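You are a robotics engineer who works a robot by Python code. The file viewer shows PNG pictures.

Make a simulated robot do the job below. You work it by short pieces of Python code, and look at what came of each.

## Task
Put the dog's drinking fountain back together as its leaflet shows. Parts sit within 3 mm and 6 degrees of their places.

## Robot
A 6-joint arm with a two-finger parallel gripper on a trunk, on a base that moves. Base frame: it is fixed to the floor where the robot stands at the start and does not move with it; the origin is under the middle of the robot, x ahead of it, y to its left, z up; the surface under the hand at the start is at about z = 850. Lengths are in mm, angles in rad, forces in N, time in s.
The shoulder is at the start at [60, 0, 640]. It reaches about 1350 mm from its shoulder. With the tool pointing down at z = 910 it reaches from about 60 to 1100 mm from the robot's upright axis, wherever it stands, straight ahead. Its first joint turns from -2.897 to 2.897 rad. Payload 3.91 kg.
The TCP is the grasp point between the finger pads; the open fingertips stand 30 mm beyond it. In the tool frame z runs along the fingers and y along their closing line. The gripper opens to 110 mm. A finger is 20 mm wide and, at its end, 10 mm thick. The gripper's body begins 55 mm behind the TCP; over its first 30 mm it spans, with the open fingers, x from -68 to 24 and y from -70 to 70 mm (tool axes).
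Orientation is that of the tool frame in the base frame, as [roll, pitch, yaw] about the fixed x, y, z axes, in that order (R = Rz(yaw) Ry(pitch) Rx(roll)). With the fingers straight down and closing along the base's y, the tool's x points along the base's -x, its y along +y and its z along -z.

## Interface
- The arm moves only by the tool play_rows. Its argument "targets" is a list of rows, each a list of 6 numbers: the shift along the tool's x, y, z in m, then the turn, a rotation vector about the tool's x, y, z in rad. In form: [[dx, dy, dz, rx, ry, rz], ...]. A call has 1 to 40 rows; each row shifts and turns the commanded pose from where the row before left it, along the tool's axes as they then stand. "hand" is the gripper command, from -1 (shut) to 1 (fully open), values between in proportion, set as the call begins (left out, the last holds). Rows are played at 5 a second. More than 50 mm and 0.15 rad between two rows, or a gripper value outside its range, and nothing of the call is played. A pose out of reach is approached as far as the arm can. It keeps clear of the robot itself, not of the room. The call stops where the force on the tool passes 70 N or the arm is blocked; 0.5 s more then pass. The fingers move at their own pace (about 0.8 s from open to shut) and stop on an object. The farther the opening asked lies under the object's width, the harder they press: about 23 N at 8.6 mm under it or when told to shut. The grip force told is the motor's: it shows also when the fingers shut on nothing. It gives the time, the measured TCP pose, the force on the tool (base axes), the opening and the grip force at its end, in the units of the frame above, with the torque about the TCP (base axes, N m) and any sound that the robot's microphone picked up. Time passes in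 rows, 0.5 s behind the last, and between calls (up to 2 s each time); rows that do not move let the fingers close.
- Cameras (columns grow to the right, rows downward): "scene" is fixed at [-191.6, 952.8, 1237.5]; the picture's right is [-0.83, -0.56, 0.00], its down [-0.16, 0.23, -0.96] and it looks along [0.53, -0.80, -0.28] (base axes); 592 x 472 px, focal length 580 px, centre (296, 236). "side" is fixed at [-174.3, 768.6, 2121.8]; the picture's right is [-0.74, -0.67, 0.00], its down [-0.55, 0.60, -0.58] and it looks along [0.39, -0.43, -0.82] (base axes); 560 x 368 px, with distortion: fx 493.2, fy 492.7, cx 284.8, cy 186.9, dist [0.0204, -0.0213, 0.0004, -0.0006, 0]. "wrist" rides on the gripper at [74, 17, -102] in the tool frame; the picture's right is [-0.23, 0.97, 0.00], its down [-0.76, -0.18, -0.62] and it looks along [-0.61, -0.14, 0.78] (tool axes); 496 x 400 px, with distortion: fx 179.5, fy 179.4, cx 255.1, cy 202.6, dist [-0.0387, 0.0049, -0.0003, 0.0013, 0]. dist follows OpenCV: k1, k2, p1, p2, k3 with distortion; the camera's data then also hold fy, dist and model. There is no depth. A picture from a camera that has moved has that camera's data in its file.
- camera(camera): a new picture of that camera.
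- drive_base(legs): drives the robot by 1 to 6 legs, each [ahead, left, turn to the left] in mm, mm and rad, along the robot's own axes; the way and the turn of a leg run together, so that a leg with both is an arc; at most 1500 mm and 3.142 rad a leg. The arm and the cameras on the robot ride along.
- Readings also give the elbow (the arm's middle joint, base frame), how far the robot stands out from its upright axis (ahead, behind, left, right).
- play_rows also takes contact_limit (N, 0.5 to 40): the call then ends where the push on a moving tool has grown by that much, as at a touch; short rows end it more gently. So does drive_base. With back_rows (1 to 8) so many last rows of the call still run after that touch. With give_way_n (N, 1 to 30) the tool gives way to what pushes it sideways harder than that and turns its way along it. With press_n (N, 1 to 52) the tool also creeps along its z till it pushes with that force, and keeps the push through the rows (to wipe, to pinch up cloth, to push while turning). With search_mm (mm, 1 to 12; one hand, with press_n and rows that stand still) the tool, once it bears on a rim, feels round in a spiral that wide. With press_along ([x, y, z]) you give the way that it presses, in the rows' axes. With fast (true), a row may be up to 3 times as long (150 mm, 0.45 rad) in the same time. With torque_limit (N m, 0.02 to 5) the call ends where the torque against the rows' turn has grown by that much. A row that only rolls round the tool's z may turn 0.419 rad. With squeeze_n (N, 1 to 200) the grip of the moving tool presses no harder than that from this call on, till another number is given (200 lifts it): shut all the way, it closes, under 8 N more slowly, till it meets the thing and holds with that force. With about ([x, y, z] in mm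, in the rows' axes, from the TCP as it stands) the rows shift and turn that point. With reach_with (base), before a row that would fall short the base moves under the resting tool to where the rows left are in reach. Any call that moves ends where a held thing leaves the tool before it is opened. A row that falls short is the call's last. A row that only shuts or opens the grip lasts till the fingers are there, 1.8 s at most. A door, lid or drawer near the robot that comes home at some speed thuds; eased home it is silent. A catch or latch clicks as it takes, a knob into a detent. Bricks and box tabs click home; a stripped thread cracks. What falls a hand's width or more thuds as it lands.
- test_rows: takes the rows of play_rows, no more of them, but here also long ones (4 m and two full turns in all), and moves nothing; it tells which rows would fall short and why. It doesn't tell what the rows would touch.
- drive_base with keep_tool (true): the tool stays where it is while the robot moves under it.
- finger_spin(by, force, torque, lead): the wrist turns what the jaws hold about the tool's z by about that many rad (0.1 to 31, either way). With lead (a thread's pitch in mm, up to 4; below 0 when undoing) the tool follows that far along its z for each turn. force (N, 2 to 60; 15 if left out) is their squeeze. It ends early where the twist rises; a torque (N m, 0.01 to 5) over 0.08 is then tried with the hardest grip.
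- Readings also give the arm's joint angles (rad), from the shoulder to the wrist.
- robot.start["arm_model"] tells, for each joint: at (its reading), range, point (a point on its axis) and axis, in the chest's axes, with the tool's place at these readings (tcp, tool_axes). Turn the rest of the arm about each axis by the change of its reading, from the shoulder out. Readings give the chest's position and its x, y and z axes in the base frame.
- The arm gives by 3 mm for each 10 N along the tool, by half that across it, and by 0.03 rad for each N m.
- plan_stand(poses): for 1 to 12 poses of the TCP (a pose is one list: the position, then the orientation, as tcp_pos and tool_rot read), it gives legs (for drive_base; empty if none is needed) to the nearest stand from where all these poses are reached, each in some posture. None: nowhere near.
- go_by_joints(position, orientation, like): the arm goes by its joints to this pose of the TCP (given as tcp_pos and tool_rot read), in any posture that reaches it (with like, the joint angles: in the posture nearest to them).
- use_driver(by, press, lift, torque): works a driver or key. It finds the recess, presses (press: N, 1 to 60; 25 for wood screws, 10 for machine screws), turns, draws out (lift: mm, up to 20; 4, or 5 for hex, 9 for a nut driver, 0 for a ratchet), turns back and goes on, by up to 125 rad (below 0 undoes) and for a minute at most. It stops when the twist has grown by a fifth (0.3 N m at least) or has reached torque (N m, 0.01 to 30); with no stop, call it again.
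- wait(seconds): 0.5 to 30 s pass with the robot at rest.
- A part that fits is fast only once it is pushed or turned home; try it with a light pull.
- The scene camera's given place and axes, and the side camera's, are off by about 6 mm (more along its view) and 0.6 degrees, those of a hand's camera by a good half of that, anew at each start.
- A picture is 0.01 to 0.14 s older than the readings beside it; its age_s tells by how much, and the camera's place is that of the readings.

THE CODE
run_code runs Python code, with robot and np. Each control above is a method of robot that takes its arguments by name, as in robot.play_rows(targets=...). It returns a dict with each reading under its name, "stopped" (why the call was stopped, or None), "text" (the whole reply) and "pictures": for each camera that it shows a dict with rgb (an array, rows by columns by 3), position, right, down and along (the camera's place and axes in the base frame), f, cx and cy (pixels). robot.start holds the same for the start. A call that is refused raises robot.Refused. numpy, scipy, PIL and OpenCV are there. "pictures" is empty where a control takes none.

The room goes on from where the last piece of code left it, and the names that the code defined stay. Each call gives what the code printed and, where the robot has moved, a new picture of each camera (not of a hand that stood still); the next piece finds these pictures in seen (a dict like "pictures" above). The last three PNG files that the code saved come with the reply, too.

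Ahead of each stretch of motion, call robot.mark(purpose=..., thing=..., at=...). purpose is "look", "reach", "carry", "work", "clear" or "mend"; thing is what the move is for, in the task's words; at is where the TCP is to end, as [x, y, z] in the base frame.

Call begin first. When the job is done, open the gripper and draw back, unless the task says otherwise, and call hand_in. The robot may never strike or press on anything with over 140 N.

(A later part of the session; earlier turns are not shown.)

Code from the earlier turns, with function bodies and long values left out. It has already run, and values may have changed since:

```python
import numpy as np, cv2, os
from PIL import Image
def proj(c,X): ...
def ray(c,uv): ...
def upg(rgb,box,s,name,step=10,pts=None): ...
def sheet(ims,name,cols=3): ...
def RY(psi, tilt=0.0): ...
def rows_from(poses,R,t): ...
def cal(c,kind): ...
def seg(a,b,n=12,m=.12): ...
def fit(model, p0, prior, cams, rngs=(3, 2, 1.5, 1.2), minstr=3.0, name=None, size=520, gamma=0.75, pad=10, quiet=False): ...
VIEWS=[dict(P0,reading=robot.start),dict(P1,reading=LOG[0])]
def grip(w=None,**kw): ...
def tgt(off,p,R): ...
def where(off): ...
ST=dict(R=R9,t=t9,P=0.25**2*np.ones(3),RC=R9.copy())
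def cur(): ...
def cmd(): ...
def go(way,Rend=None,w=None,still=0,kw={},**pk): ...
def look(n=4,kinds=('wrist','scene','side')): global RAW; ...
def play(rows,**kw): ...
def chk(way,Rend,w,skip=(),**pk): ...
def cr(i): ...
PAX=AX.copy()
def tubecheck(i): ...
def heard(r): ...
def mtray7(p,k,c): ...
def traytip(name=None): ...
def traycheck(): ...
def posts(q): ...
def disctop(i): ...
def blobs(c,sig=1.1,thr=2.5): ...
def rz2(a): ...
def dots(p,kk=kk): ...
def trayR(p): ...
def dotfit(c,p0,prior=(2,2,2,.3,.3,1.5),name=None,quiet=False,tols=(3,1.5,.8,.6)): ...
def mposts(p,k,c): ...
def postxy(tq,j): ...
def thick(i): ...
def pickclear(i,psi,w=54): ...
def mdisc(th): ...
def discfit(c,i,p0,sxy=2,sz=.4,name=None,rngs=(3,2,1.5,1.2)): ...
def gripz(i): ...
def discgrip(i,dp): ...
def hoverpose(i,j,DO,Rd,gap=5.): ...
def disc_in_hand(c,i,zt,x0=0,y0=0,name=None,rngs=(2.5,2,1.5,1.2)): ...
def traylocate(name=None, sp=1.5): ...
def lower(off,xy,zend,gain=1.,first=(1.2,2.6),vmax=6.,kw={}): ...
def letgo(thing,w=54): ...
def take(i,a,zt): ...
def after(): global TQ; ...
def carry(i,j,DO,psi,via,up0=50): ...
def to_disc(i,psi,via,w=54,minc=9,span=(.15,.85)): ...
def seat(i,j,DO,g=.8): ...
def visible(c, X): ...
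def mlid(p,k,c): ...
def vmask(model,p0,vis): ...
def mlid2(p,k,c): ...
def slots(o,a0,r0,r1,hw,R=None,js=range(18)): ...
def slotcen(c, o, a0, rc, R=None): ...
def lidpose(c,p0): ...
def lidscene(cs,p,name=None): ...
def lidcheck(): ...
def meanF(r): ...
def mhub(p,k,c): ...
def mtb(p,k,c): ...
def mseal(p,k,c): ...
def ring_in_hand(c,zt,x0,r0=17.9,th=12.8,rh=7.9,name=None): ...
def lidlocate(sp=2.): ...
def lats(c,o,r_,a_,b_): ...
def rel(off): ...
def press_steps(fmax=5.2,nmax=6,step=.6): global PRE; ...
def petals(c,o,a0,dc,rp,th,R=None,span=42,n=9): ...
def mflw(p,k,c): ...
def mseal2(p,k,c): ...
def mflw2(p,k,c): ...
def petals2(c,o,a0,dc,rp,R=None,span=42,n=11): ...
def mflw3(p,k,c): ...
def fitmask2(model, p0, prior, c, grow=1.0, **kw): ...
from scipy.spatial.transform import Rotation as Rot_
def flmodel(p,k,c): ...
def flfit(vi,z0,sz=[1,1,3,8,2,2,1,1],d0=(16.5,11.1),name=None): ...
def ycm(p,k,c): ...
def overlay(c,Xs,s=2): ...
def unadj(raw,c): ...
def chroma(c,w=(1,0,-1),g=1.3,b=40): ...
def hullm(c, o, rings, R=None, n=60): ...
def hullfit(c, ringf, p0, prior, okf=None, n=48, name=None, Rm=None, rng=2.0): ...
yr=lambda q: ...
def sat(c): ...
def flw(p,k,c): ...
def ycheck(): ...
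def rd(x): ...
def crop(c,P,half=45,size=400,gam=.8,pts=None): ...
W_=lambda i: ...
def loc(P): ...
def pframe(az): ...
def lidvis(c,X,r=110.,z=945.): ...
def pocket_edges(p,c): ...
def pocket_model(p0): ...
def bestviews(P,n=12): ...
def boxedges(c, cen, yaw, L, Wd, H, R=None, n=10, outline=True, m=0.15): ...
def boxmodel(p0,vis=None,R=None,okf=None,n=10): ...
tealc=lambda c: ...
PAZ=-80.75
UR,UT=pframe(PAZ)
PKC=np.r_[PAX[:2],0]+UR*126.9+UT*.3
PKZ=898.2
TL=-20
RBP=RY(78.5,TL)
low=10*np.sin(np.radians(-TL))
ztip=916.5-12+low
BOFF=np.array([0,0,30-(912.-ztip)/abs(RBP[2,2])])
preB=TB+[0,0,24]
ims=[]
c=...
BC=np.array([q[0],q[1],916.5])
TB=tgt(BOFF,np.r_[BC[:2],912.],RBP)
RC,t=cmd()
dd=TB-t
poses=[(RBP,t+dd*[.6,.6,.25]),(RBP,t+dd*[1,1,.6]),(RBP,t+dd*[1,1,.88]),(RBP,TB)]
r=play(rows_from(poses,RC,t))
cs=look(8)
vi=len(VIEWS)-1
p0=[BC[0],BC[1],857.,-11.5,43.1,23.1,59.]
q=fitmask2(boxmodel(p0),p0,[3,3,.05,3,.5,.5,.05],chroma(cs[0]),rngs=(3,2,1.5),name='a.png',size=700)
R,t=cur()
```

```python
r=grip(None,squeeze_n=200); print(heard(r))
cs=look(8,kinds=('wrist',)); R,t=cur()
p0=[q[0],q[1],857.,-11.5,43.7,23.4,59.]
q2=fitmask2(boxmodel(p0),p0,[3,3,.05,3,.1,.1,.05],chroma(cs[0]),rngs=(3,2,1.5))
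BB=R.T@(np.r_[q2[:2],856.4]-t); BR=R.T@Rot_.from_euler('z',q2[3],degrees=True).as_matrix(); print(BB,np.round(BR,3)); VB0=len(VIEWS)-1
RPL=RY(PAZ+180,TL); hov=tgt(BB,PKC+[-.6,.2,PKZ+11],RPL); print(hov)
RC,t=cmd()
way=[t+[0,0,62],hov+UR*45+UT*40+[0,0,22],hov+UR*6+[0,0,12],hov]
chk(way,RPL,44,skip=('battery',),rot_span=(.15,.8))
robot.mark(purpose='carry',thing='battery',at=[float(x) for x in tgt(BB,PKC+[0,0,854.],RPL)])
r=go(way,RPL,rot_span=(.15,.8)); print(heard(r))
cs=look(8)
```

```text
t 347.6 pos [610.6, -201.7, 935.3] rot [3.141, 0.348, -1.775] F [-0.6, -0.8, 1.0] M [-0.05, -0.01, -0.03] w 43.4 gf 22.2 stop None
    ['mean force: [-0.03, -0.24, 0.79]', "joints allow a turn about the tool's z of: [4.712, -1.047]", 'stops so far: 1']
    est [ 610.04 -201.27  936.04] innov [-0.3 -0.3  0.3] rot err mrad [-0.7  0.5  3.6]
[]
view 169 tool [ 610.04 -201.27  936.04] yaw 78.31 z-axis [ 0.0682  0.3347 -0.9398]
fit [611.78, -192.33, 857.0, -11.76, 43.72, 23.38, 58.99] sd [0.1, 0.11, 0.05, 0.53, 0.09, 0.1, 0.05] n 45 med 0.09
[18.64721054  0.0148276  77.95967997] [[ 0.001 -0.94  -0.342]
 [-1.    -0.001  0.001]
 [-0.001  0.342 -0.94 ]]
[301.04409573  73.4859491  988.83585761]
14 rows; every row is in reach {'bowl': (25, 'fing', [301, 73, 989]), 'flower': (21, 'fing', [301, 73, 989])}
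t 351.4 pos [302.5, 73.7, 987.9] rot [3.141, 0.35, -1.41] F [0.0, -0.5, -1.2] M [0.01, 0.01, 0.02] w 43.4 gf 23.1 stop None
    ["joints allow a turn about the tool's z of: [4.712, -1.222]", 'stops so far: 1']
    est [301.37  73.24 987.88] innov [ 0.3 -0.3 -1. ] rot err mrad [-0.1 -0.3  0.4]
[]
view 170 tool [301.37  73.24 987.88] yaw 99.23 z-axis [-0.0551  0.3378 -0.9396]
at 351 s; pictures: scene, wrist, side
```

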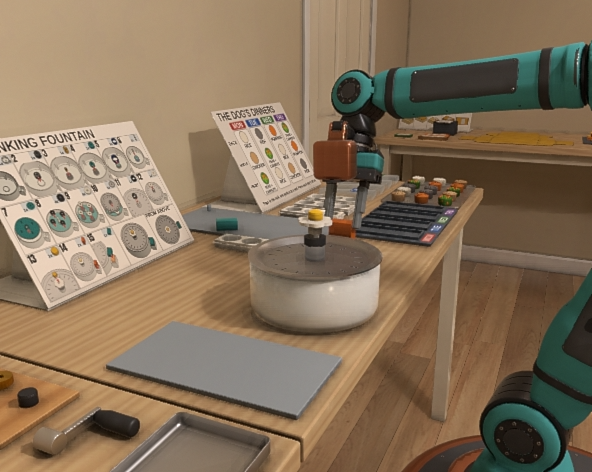

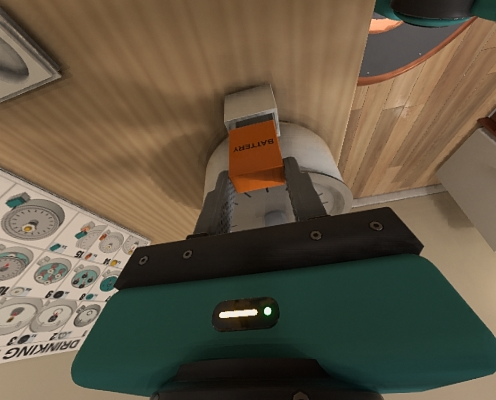

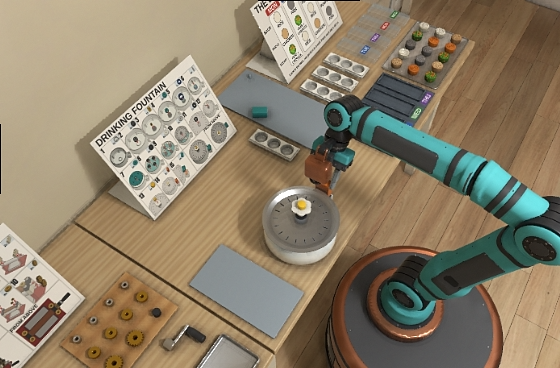

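```python
wc=cs[0]; R,t=cur()
def rectpts(cen,ur,ut,hr,ht,z,n=12):
    P=[np.r_[cen[:2],z]+ur*a*hr+ut*b*ht for a,b in ((1,1),(1,-1),(-1,-1),(-1,1))]
    return np.vstack([np.linspace(P[i],P[(i+1)%4],n) for i in range(4)])
e=where(BB); print('battery bottom',loc(e))
pts=np.vstack([rectpts(PKC,UR,UT,16.05,26.04,PKZ),rectpts(PKC,UR,UT,12.75,22.75,PKZ),rectpts(e,UR,UT,12,22,e[2])])
a=upg((255*(wc['rgb']/255.)**.8).astype(np.uint8),(210,75,300,165),9,None); b=upg((255*(wc['rgb']/255.)**.8).astype(np.uint8),(210,75,300,165),9,None,pts=proj(wc,pts))
Image.fromarray(np.hstack([a,b])).save('a.png')
yaw_b=np.degrees(np.arctan2((R@BR)[1,0],(R@BR)[0,0])); print(yaw_b,(R@BR)[:,2])
p0=[e[0],e[1],e[2]+.6,yaw_b,43.72,23.38,59.]
q3=fitmask2(boxmodel(p0),p0,[3,3,.05,3,.1,.1,.05],chroma(wc),rngs=(3,2,1.5),name='b.png',size=600); print(loc(q3[:3]))
```

```text
battery bottom [126.88  -0.   908.25]
9.158340485014113 [-0.00074265 -0.00086676  0.99999935]
fit [299.83, 82.18, 908.86, 8.94, 43.73, 23.41, 59.01] sd [0.1, 0.12, 0.05, 0.54, 0.09, 0.11, 0.05] n 45 med 0.09
[126.97  -0.05 908.86]
at 351 s; pictures: a.png, b.png
```

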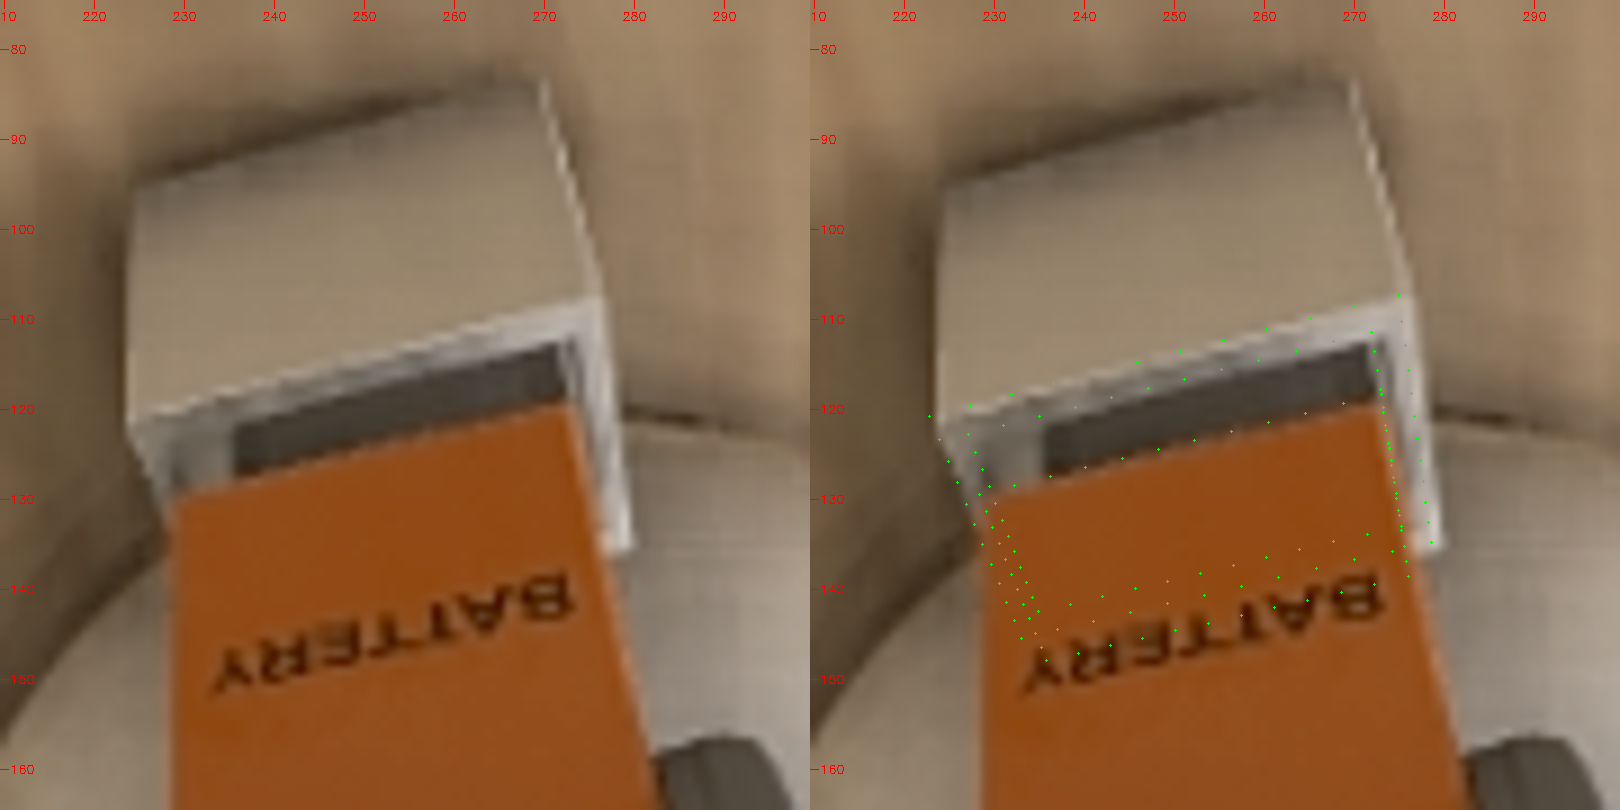

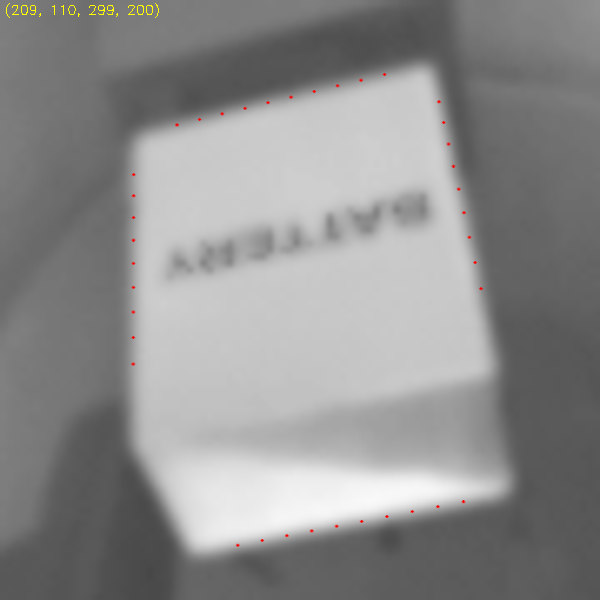

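```python
def pkfit(wc,name=None,zfree=.02,ulim=None):
    def m(p,k,c):
        ur,ut=pframe(PAZ+p[3]); O=PKC+UR*p[0]+UT*p[1]+[0,0,PKZ+p[2]]; hr,hl,wl=16.05+p[4],26.04+p[4],3.3+2*p[4]
        P=lambda r_,t_,z_=0:O+ur*r_+ut*t_+[0,0,z_]
        return [seg(P(hr,hl),P(hr,-hl),18,.06),seg(P(hr-wl,hl-wl),P(hr-wl,-hl+wl),16,.06),
                seg(P(hr,-hl),P(-hr,-hl),12,.1),seg(P(hr,hl,-2),P(hr,hl,-42),12,.1),seg(P(hr,-hl,-2),P(hr,-hl,-42),12,.1),seg(P(hr,hl),P(6,hl),4,.2)]
    p=fit(m,[-1,-1,0,0,0],[2,2,zfree,1,.2],[wc],rngs=(1.5,1.2,1.),name=name,size=700); return p
pk=pkfit(wc,'a.png'); pk2=pkfit(wc,zfree=2)
bl=chroma(wc,(0,0,1),1.6,0); pk3=pkfit(bl,'b.png')
```

```text
fit [-0.47, -1.01, 0.0, 0.12, 0.55] sd [0.09, 0.08, 0.02, 0.33, 0.05] n 69 med 0.12
fit [2.53, -1.37, 5.74, -0.07, -0.15] sd [0.49, 0.08, 0.79, 0.33, 0.09] n 76 med 0.15
fit [-0.47, -1.01, 0.0, 0.12, 0.55] sd [0.09, 0.08, 0.02, 0.33, 0.05] n 69 med 0.12
at 351 s; pictures: a.png, b.png
```

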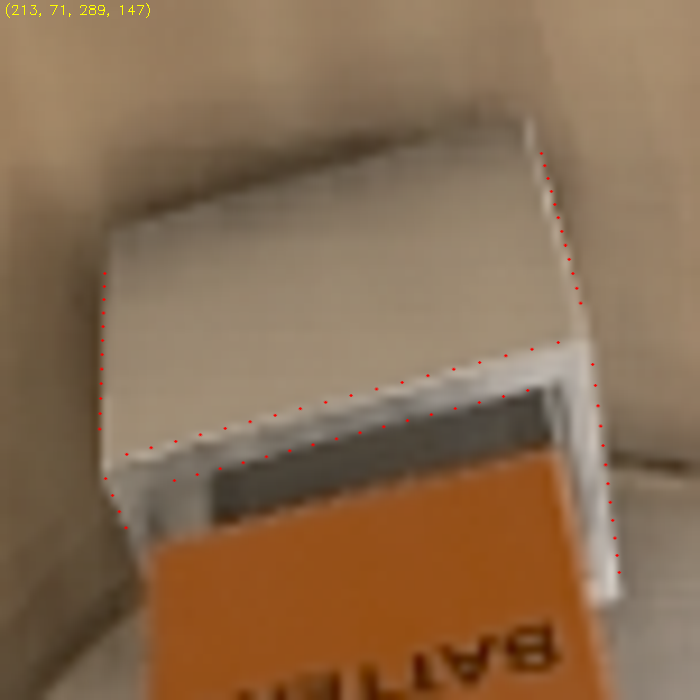

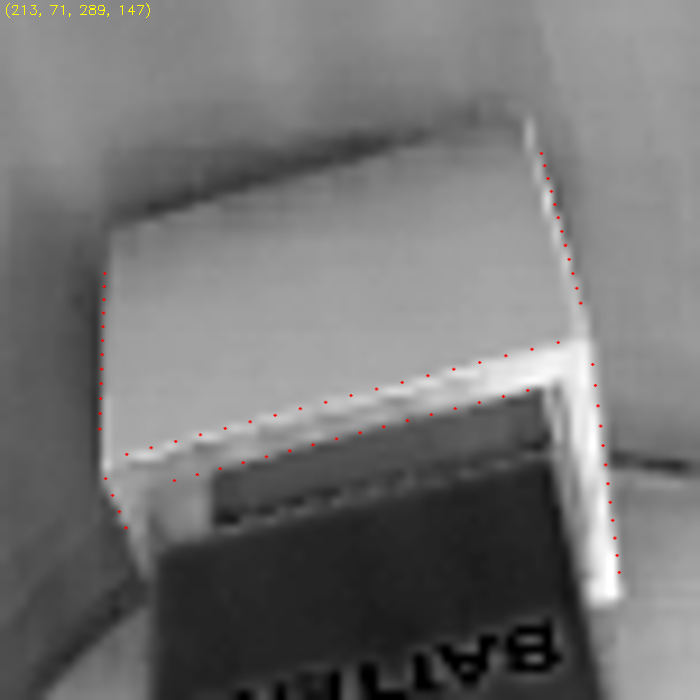

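```python
PKE=(PKC+UR*(-.15)+UT*(-1.05))[:2]
e=where(BB); RC,t=cmd(); d=np.r_[(PKE-e[:2])*.9,0]; print(d)
zs=[3.5,6.5,8.5,10.2,12,14.5,18]
r=play(rows_from([(RC,t+d*min(1,(i+1)/1.5)+[0,0,-z]) for i,z in enumerate(zs)],RC,t),contact_limit=4); print(heard(r),loc(where(BB)))
cs=look(8); wc=cs[0]
_=upg((255*(wc['rgb']/255.)**.8).astype(np.uint8),(210,75,300,165),9,'a.png')
```

```text
[-0.68432947  0.00459202  0.        ]
t 353.4 pos [300.5, 74.1, 973.3] rot [3.141, 0.353, -1.409] F [-0.5, 3.0, -0.7] M [0.13, 0.02, 0.03] w 43.4 gf 22.8 stop stopped in row 7: the force on the tool changed by as much as was asked; the commanded pose now lies on the row's line, as far along as the tool got
    ["joints allow a turn about the tool's z of: [4.712, -1.222]", 'stops so far: 1', "stopped in row 7: the force on the tool changed by as much as was asked; the commanded pose now lies on the row's line, as far along as the tool got"]
    est [300.06  73.71 973.6 ] innov [-0.7  0.6  3.7] rot err mrad [-1.5 -3.6 -0. ]
[] [125.94  -1.32 894.  ]
view 171 tool [300.06  73.71 973.6 ] yaw 99.28 z-axis [-0.0571  0.3407 -0.9384]
at 353 s; pictures: scene, wrist, side, a.png
```

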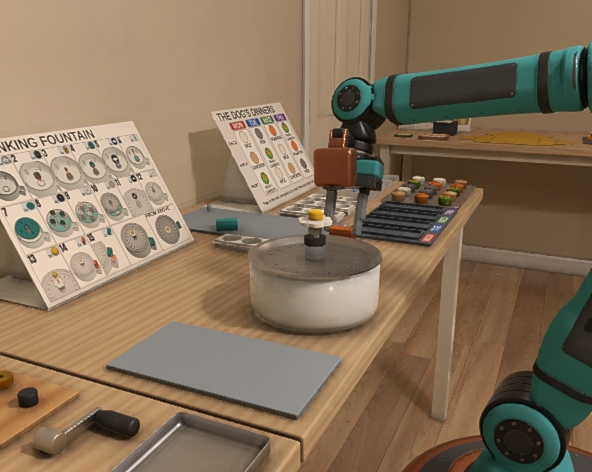

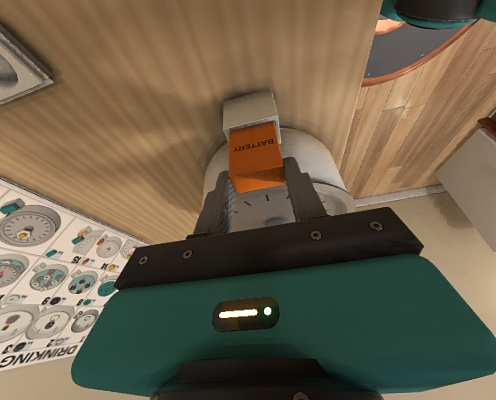

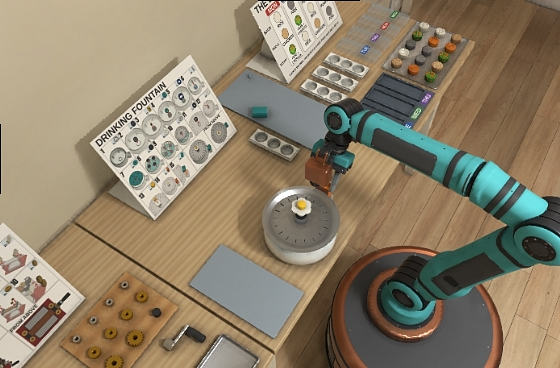

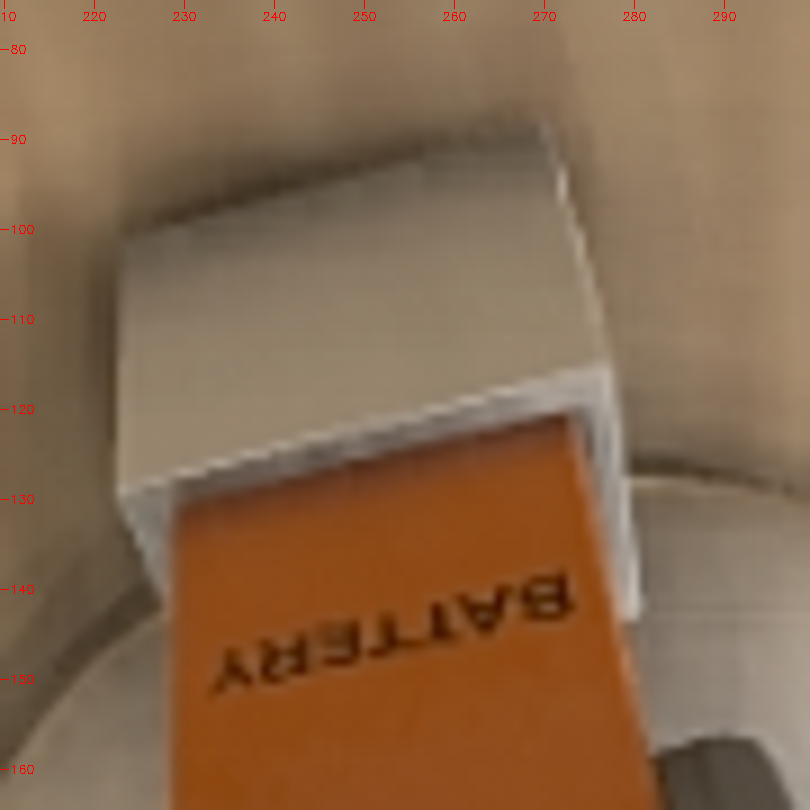

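```python
RC,t=cmd(); d=-UR*1.1
zs=[1.,3.5,7,11,15.5,20,24.5,29,33]
r=play(rows_from([(RC,t+d+[0,0,-z]) for i,z in enumerate(zs)],RC,t),contact_limit=5); print(heard(r),loc(where(BB)))
cs=look(8); wc=cs[0]
_=upg((255*(wc['rgb']/255.)**.8).astype(np.uint8),(205,85,305,205),8,'a.png')
```

```text
t 355.4 pos [300.9, 74.1, 956.5] rot [3.138, 0.354, -1.411] F [0.2, 1.3, -4.3] M [0.04, 0.01, -0.02] w 43.4 gf 23.3 stop stopped in row 7: the force on the tool changed by as much as was asked; the commanded pose now lies on the row's line, as far along as the tool got
    ["joints allow a turn about the tool's z of: [4.712, -1.222]", 'stops so far: 1', "stopped in row 7: the force on the tool changed by as much as was asked; the commanded pose now lies on the row's line, as far along as the tool got"]
    est [300.1   74.47 956.84] innov [ 0.3 -0.4 16.3] rot err mrad [-3.2 -5.8  2. ]
    loaded: z 956.88
[] [125.01  -1.32 877.3 ]
view 172 tool [300.1   74.47 956.88] yaw 99.2 z-axis [-0.059   0.3425 -0.9377]
at 355 s; pictures: scene, wrist, side, a.png
```

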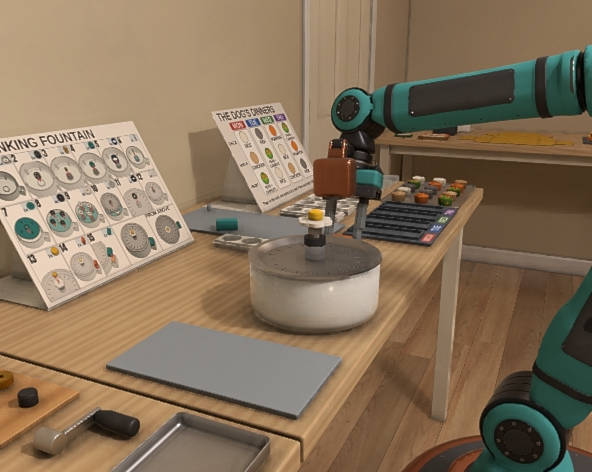

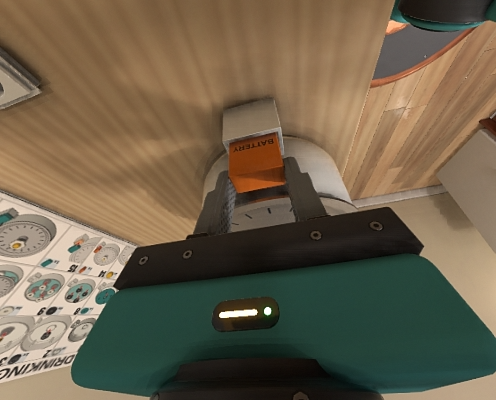

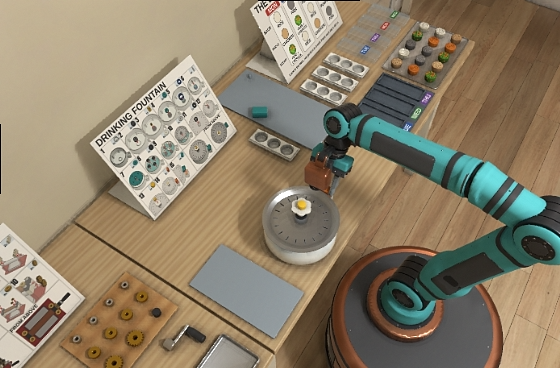

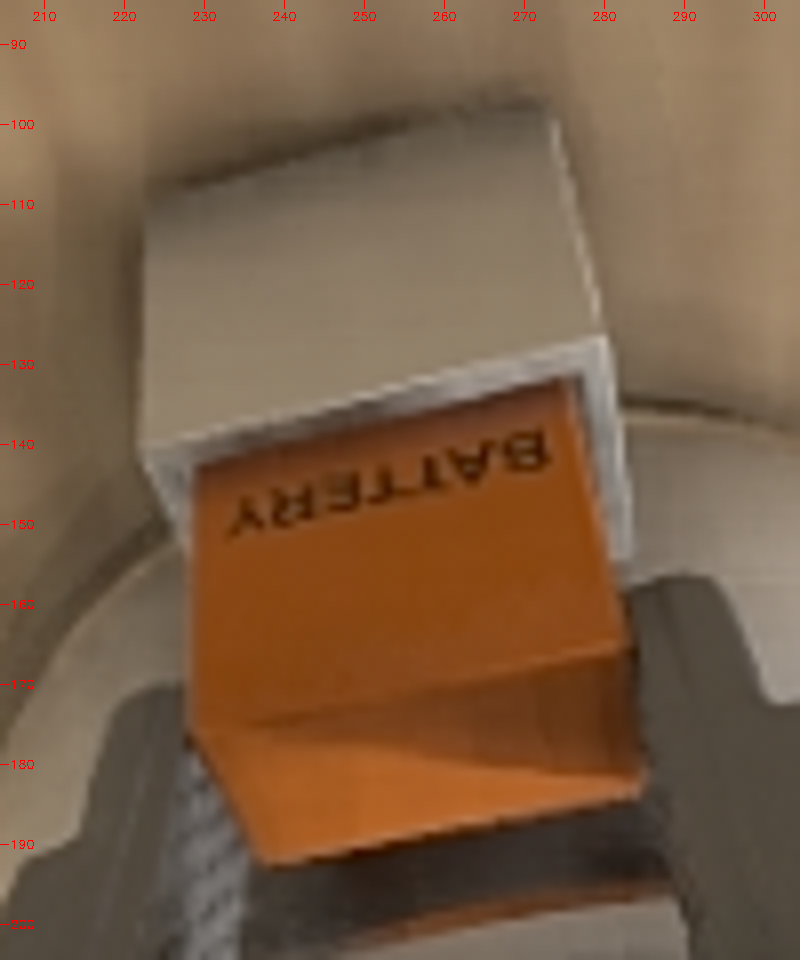

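```python
r=robot.wait(seconds=0.6); LAST=r; print(r['ft_force'],r['moment'],[l for l in r['text'].split('\n') if 'force' in l or 'heard' in l])
for i in (170,171,172):
    c=W_(i); Rt,tt=VIEWS[i]['tool']; pk=pkfit(c); e=Rt@BB+tt; print(i,'battery',loc(e)-[126.9,.3,0], 'tilt',np.round(np.degrees((Rt@BR)[:,2]@np.c_[UR,UT]),2))
c=W_(172); pk=pkfit(c,'a.png')
```

```text
[-0.9, 1.5, -3.4] [0.07, 0.04, 0.0] ['ft_force: [-0.9, 1.5, -3.4]', 'mean force: [-1.0, 1.35, -4.28]', 'gripper_force: 22.8']
fit [-0.47, -1.01, 0.0, 0.12, 0.55] sd [0.09, 0.08, 0.02, 0.33, 0.05] n 69 med 0.12
170 battery [ -0.02  -0.3  908.25] tilt [ 0.04 -0.05]
fit [0.15, -1.76, 0.0, 0.14, 0.32] sd [0.09, 0.07, 0.02, 0.32, 0.05] n 70 med 0.12
171 battery [ -0.96  -1.62 894.  ] tilt [0.23 0.02]
fit [-0.97, -1.95, 0.0, 0.54, 0.32] sd [0.1, 0.07, 0.02, 0.32, 0.05] n 71 med 0.14
172 battery [ -1.89  -1.62 877.3 ] tilt [0.36 0.15]
fit [-0.97, -1.95, 0.0, 0.54, 0.32] sd [0.1, 0.07, 0.02, 0.32, 0.05] n 71 med 0.14
at 356 s; pictures: scene, wrist, side, a.png
```

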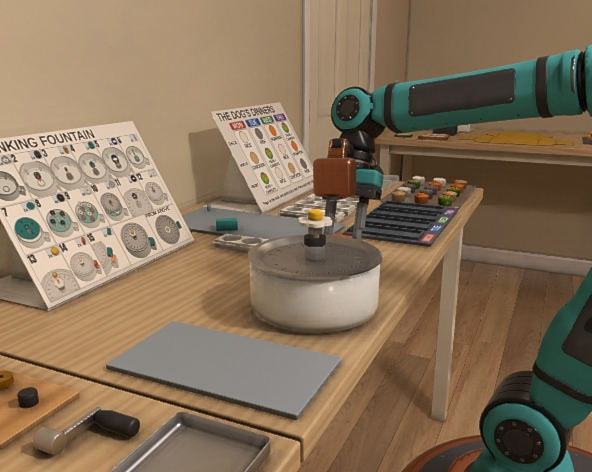

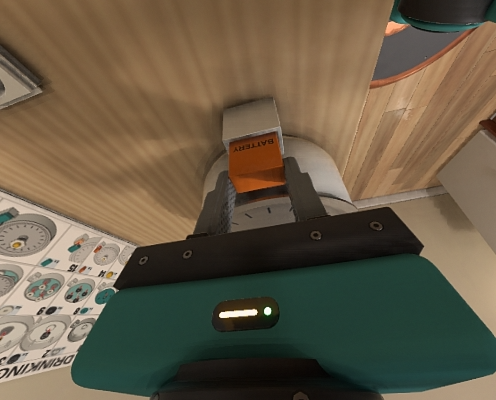

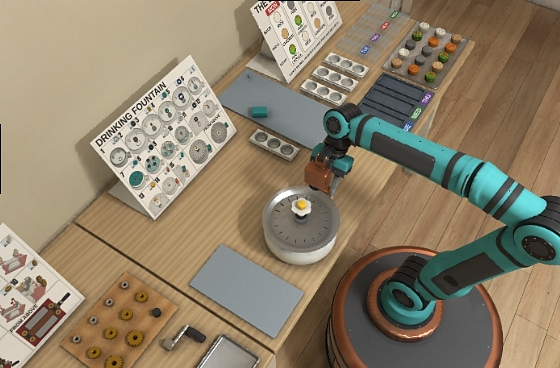

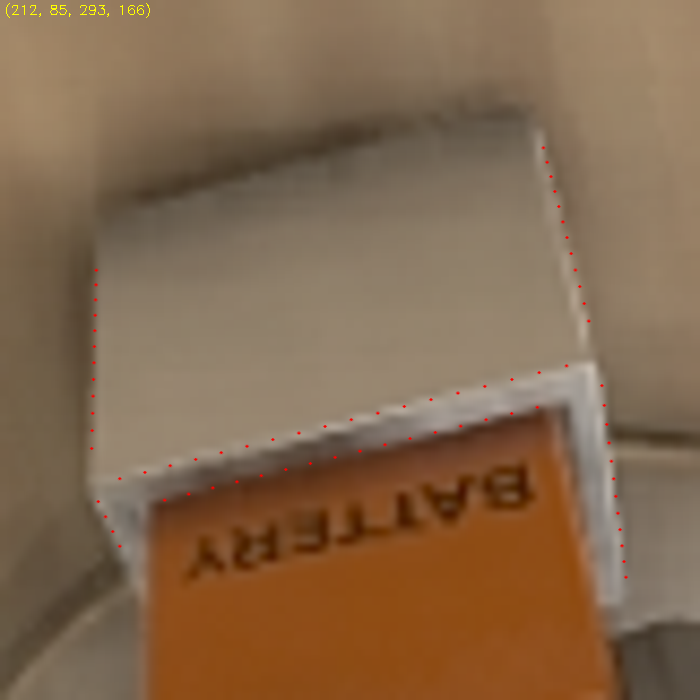

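```python
def shift(a,b,bx):
    A=cv2.cvtColor(a[bx[1]:bx[3],bx[0]:bx[2]],cv2.COLOR_RGB2GRAY).astype(np.float32); B=cv2.cvtColor(b[bx[1]:bx[3],bx[0]:bx[2]],cv2.COLOR_RGB2GRAY).astype(np.float32)
    w=np.eye(2,3,dtype=np.float32); cc,w=cv2.findTransformECC(A,B,w,cv2.MOTION_TRANSLATION,(3,100,1e-6),None,1); return np.round(w[:,2],2).tolist()
def moved(i,j):
    a,b=VIEWS[i],VIEWS[j]
    print(i,j,'scene seal',shift(a['scene']['rgb'],b['scene']['rgb'],(302,232,322,250)),'cap',shift(a['scene']['rgb'],b['scene']['rgb'],(308,209,322,224)),'bowl L',shift(a['scene']['rgb'],b['scene']['rgb'],(245,250,275,325)),'bowl R',shift(a['scene']['rgb'],b['scene']['rgb'],(360,255,385,325)),
      'side flower',shift(a['side']['rgb'],b['side']['rgb'],(288,198,312,222)),'side bowl',shift(a['side']['rgb'],b['side']['rgb'],(258,225,335,270)))
moved(167,170); moved(170,171); moved(170,172)
```

```text
167 170 scene seal [-0.05000000074505806, 0.10000000149011612] cap [-0.009999999776482582, 0.019999999552965164] bowl L [0.38999998569488525, 0.36000001430511475] bowl R [-0.17000000178813934, 0.10000000149011612] side flower [-0.029999999329447746, 0.009999999776482582] side bowl [0.009999999776482582, 0.009999999776482582]
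170 171 scene seal [-0.009999999776482582, -0.009999999776482582] cap [-0.1899999976158142, -0.05999999865889549] bowl L [0.05000000074505806, 0.029999999329447746] bowl R [-0.0, -0.009999999776482582] side flower [-0.009999999776482582, 0.009999999776482582] side bowl [-0.0, 0.0]
170 172 scene seal [-0.15000000596046448, -0.009999999776482582] cap [-0.3799999952316284, -0.05999999865889549] bowl L [0.05000000074505806, 0.029999999329447746] bowl R [0.009999999776482582, -0.019999999552965164] side flower [-0.009999999776482582, 0.009999999776482582] side bowl [0.0, -0.009999999776482582]
at 356 s; pictures: none, as the robot has not moved
```

```python
RC,t=cmd(); d=np.array([-.25,.35,0]); H=877.3-858.5
zs=[1.5,4.5,8.5,12.5,16,H]
r=play(rows_from([(RC,t+d+[0,0,-z]) for i,z in enumerate(zs)],RC,t)+[[0.]*6]*2,contact_limit=15); print(heard(r),loc(where(BB)),meanF(r))
cs=look(8); wc=cs[0]
_=upg((255*(wc['rgb']/255.)**.8).astype(np.uint8),(205,85,305,205),8,'a.png')
```

```text
t 357.8 pos [300.4, 73.9, 943.0] rot [-3.138, 0.35, -1.41] F [1.7, 1.0, 9.3] M [0.13, -0.05, -0.05] w 43.4 gf 23.1 stop None
    ['mean force: [1.18, 1.21, 8.7]', "joints allow a turn about the tool's z of: [4.712, -1.222]", 'stops so far: 1']
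    est [300.    74.11 943.39] innov [ 0.2 -0.9  5.4] rot err mrad [ 4.8 -0.3  0.3]
    loaded: z 943.44
[] [125.76  -0.85 863.81] [1.18 1.21 8.7 ]
view 173 tool [300.    74.11 943.44] yaw 99.13 z-axis [-0.0507  0.3391 -0.9394]
at 358 s; pictures: scene, wrist, side, a.png
```

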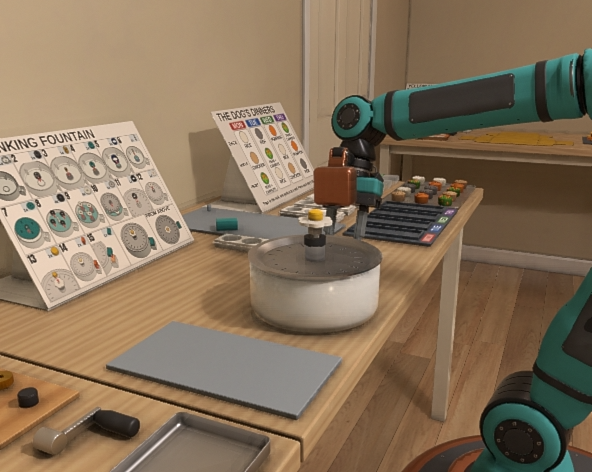

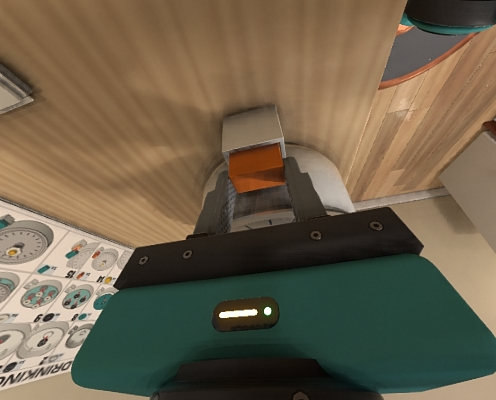

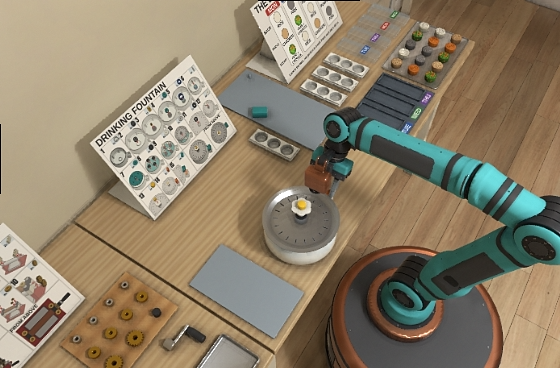

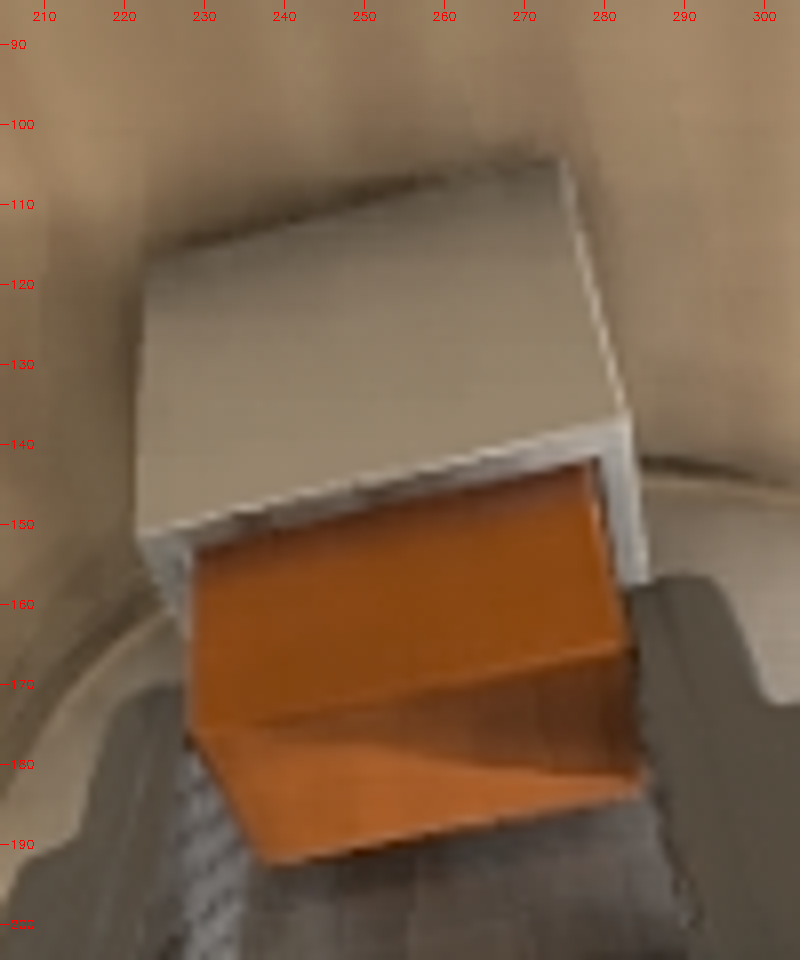

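```python
ims=[]
for i in (152,154,155,166,56,63):
    c=W_(i); pts=np.vstack([np.linspace(PKC+UR*12.75+UT*20+[0,0,z],PKC+UR*12.75-UT*8+[0,0,z],14) for z in (898.2,863,853)])
    ims.append(crop(c,PKC+[0,0,880],36,520,gam=.7,pts=pts))
sheet(ims,'a.png',3)
def floorm(p,k,c): return [seg(PKC+UR*12.75+UT*17+[0,0,p[0]],PKC+UR*12.75+UT*(-4)+[0,0,p[0]],14)]
for i in (150,152,154,155,164,166): fit(floorm,[858],[10],[W_(i)],rngs=(2,1.5))
```

```text
fit [856.48] sd [0.34] n 15 med 0.05
fit [855.37] sd [0.3] n 15 med 0.02
fit [855.92] sd [0.31] n 15 med 0.05
fit [856.1] sd [0.37] n 15 med 0.07
fit [856.54] sd [0.34] n 15 med 0.05
fit [857.22] sd [0.32] n 15 med 0.05
at 358 s; pictures: a.png
```

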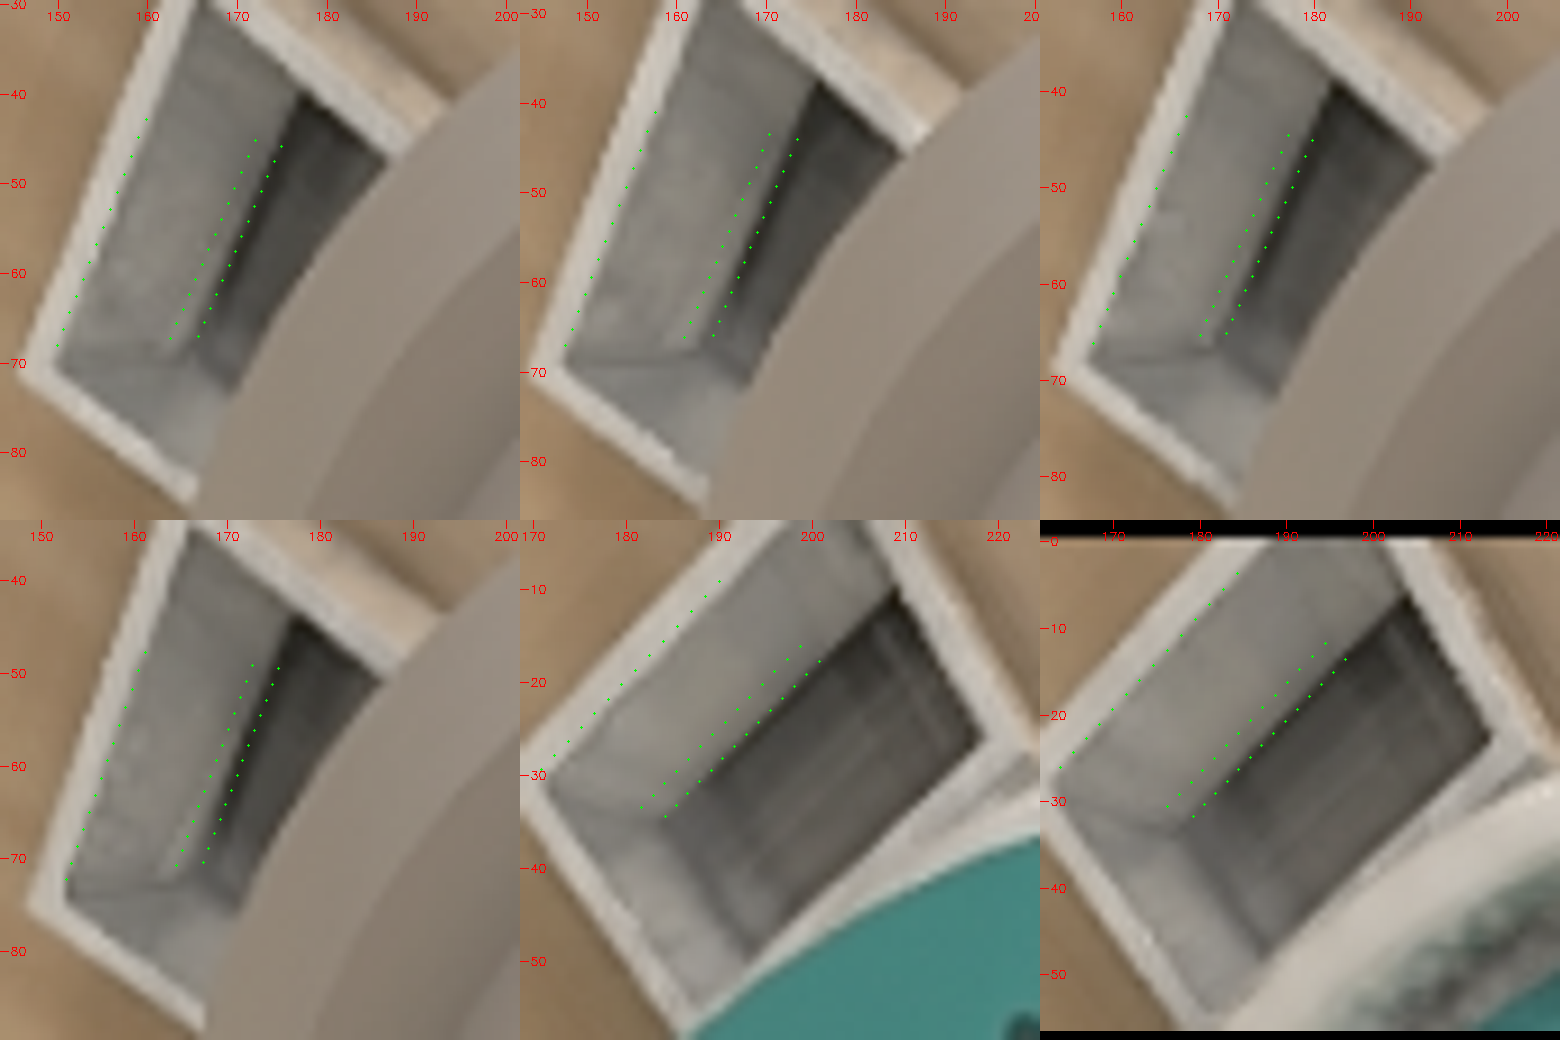

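```python
for i,uv in ((170,(247,88.3)),(172,(247,101.5)),(173,(247,109.5))):
    c=W_(i); v=ray(c,uv)[0]; s=(142.6-(c['position']-np.r_[PAX[:2],0])@UR)/(v@UR); print(i,np.round(c['position']+s*v,1))
moved(170,173)
RC,t=cmd(); d=np.array([.15,.15,0])
r=play(rows_from([(RC,t+d+[0,0,-1.2]),(RC,t+d+[0,0,-2.4])],RC,t)+[[0.]*6]*3); print(heard(r),loc(where(BB)),meanF(r))
```

```text
170 [301.3  66.6 847.6]
172 [301.   66.5 847.4]
173 [302.6  66.8 846.7]
170 173 scene seal [-0.14000000059604645, -0.029999999329447746] cap [-0.15000000596046448, -0.05999999865889549] bowl L [0.05999999865889549, 0.10999999940395355] bowl R [0.019999999552965164, -0.05000000074505806] side flower [-0.019999999552965164, 0.019999999552965164] side bowl [-0.0, -0.009999999776482582]
t 358.8 pos [301.2, 74.0, 940.7] rot [3.14, 0.352, -1.409] F [-1.4, 1.1, 7.8] M [0.1, 0.13, 0.02] w 43.4 gf 22.7 stop None
    ['mean force: [-1.78, 0.87, 9.2]', "joints allow a turn about the tool's z of: [4.712, -1.222]", 'stops so far: 1']
    est [300.23  74.05 940.7 ] innov [ 0.1 -0.3 -0.3] rot err mrad [-1.5 -2.4  0.4]
    loaded: z 940.7
[] [125.67  -1.13 861.09] [-1.78  0.87  9.2 ]
at 359 s; pictures: scene, wrist, side
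```

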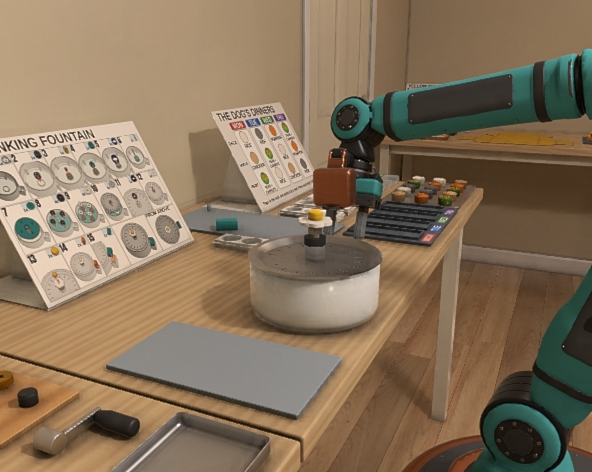

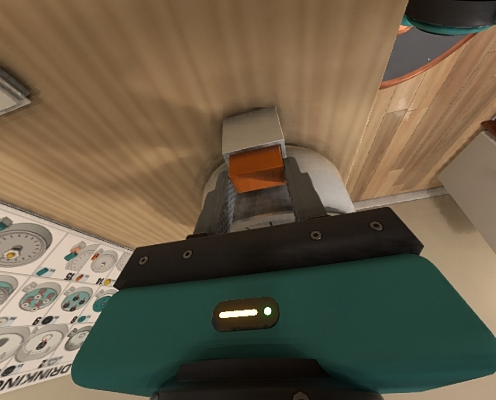

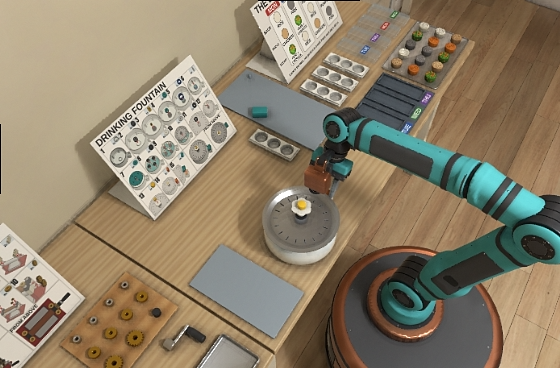

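```python
RC,t=cmd(); d=np.array([-.1,.1,0])
r=play(rows_from([(RC,t+d+[0,0,-2]),(RC,t+d+[0,0,-4.2]),(RC,t+d+[0,0,-6.])],RC,t)+[[0.]*6]*3); print(heard(r),loc(where(BB)),meanF(r))
```

```text
t 360.1 pos [300.6, 73.5, 936.4] rot [3.141, 0.353, -1.409] F [-3.4, 1.0, 12.7] M [0.12, 0.04, 0.03] w 43.4 gf 22.8 stop None
    ['mean force: [-2.83, 1.68, 12.03]', "joints allow a turn about the tool's z of: [4.712, -1.222]", 'heard: snap', 'stops so far: 1']
    est [299.91  74.13 935.95] innov [-0.3 -0.   1.3] rot err mrad [-0.7 -3.4  0.6]
    loaded: z 935.96
['heard: snap'] [125.46  -1.37 856.36] [-2.83  1.68 12.03]
at 360 s; pictures: scene, wrist, side
```

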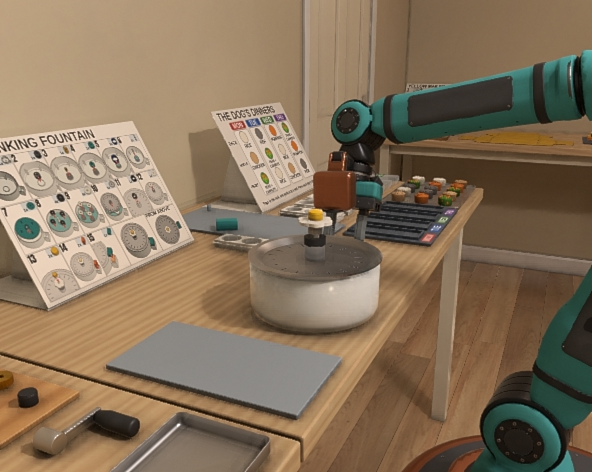

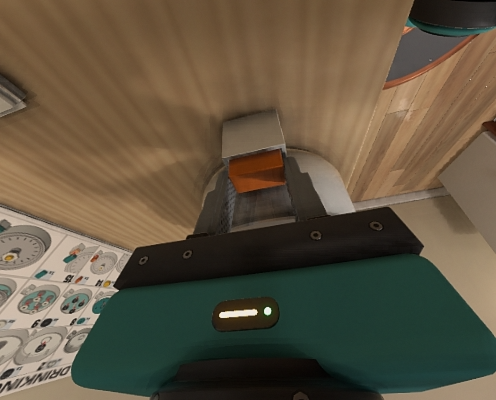

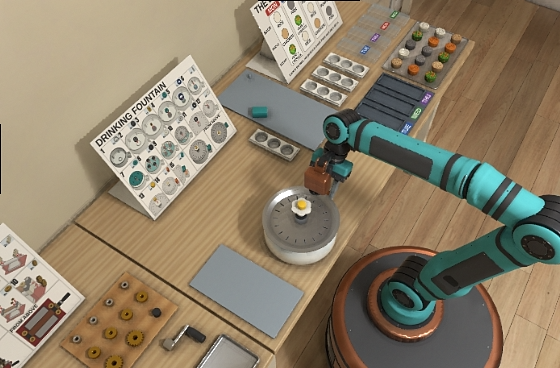

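```python
robot.mark(purpose='clear',thing='battery',at=[float(x) for x in ST['t']+[0,0,60]])
RC,t=cmd()
r=play(rows_from([(RC,t+[-.2,.1,3.6])],RC,t)); print(heard(r))
r=grip(66); print(heard(r))
cs=look(8); wc=cs[0]; moved(170,len(VIEWS)-1)
_=upg((255*(wc['rgb']/255.)**.8).astype(np.uint8),(205,95,305,205),8,'a.png')
```

```text
t 360.6 pos [300.6, 73.5, 936.4] rot [3.141, 0.352, -1.409] F [-1.4, 1.5, 1.7] M [0.13, 0.04, 0.01] w 43.4 gf 22.8 stop None
    ["joints allow a turn about the tool's z of: [4.712, -1.222]", 'stops so far: 1']
    est [299.78  74.15 936.04] innov [ 0.1 -0.1 -3.6] rot err mrad [-0.6 -2.8  0.6]
[]
t 361.9 pos [300.0, 73.4, 937.1] rot [3.141, 0.353, -1.409] F [-0.1, 0.2, -0.3] M [0.01, 0.02, 0.0] w 66.6 gf 0.1 stop None
    ['mean force: [0.04, 1.07, 0.43]', "joints allow a turn about the tool's z of: [4.712, -1.222]", 'stops so far: 1']
    est [299.85  74.02 936.37] innov [ 0.2 -0.3  0.7] rot err mrad [-0.4 -2.8  0.1]
[]
view 174 tool [299.85  74.02 936.37] yaw 99.24 z-axis [-0.0563  0.3406 -0.9385]
170 174 scene seal [-0.1599999964237213, -0.029999999329447746] cap [-0.4000000059604645, -0.07000000029802322] bowl L [0.05999999865889549, 0.05000000074505806] bowl R [0.009999999776482582, -0.03999999910593033] side flower [-0.019999999552965164, 0.009999999776482582] side bowl [-0.0, -0.009999999776482582]
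at 362 s; pictures: scene, wrist, side, a.png
```

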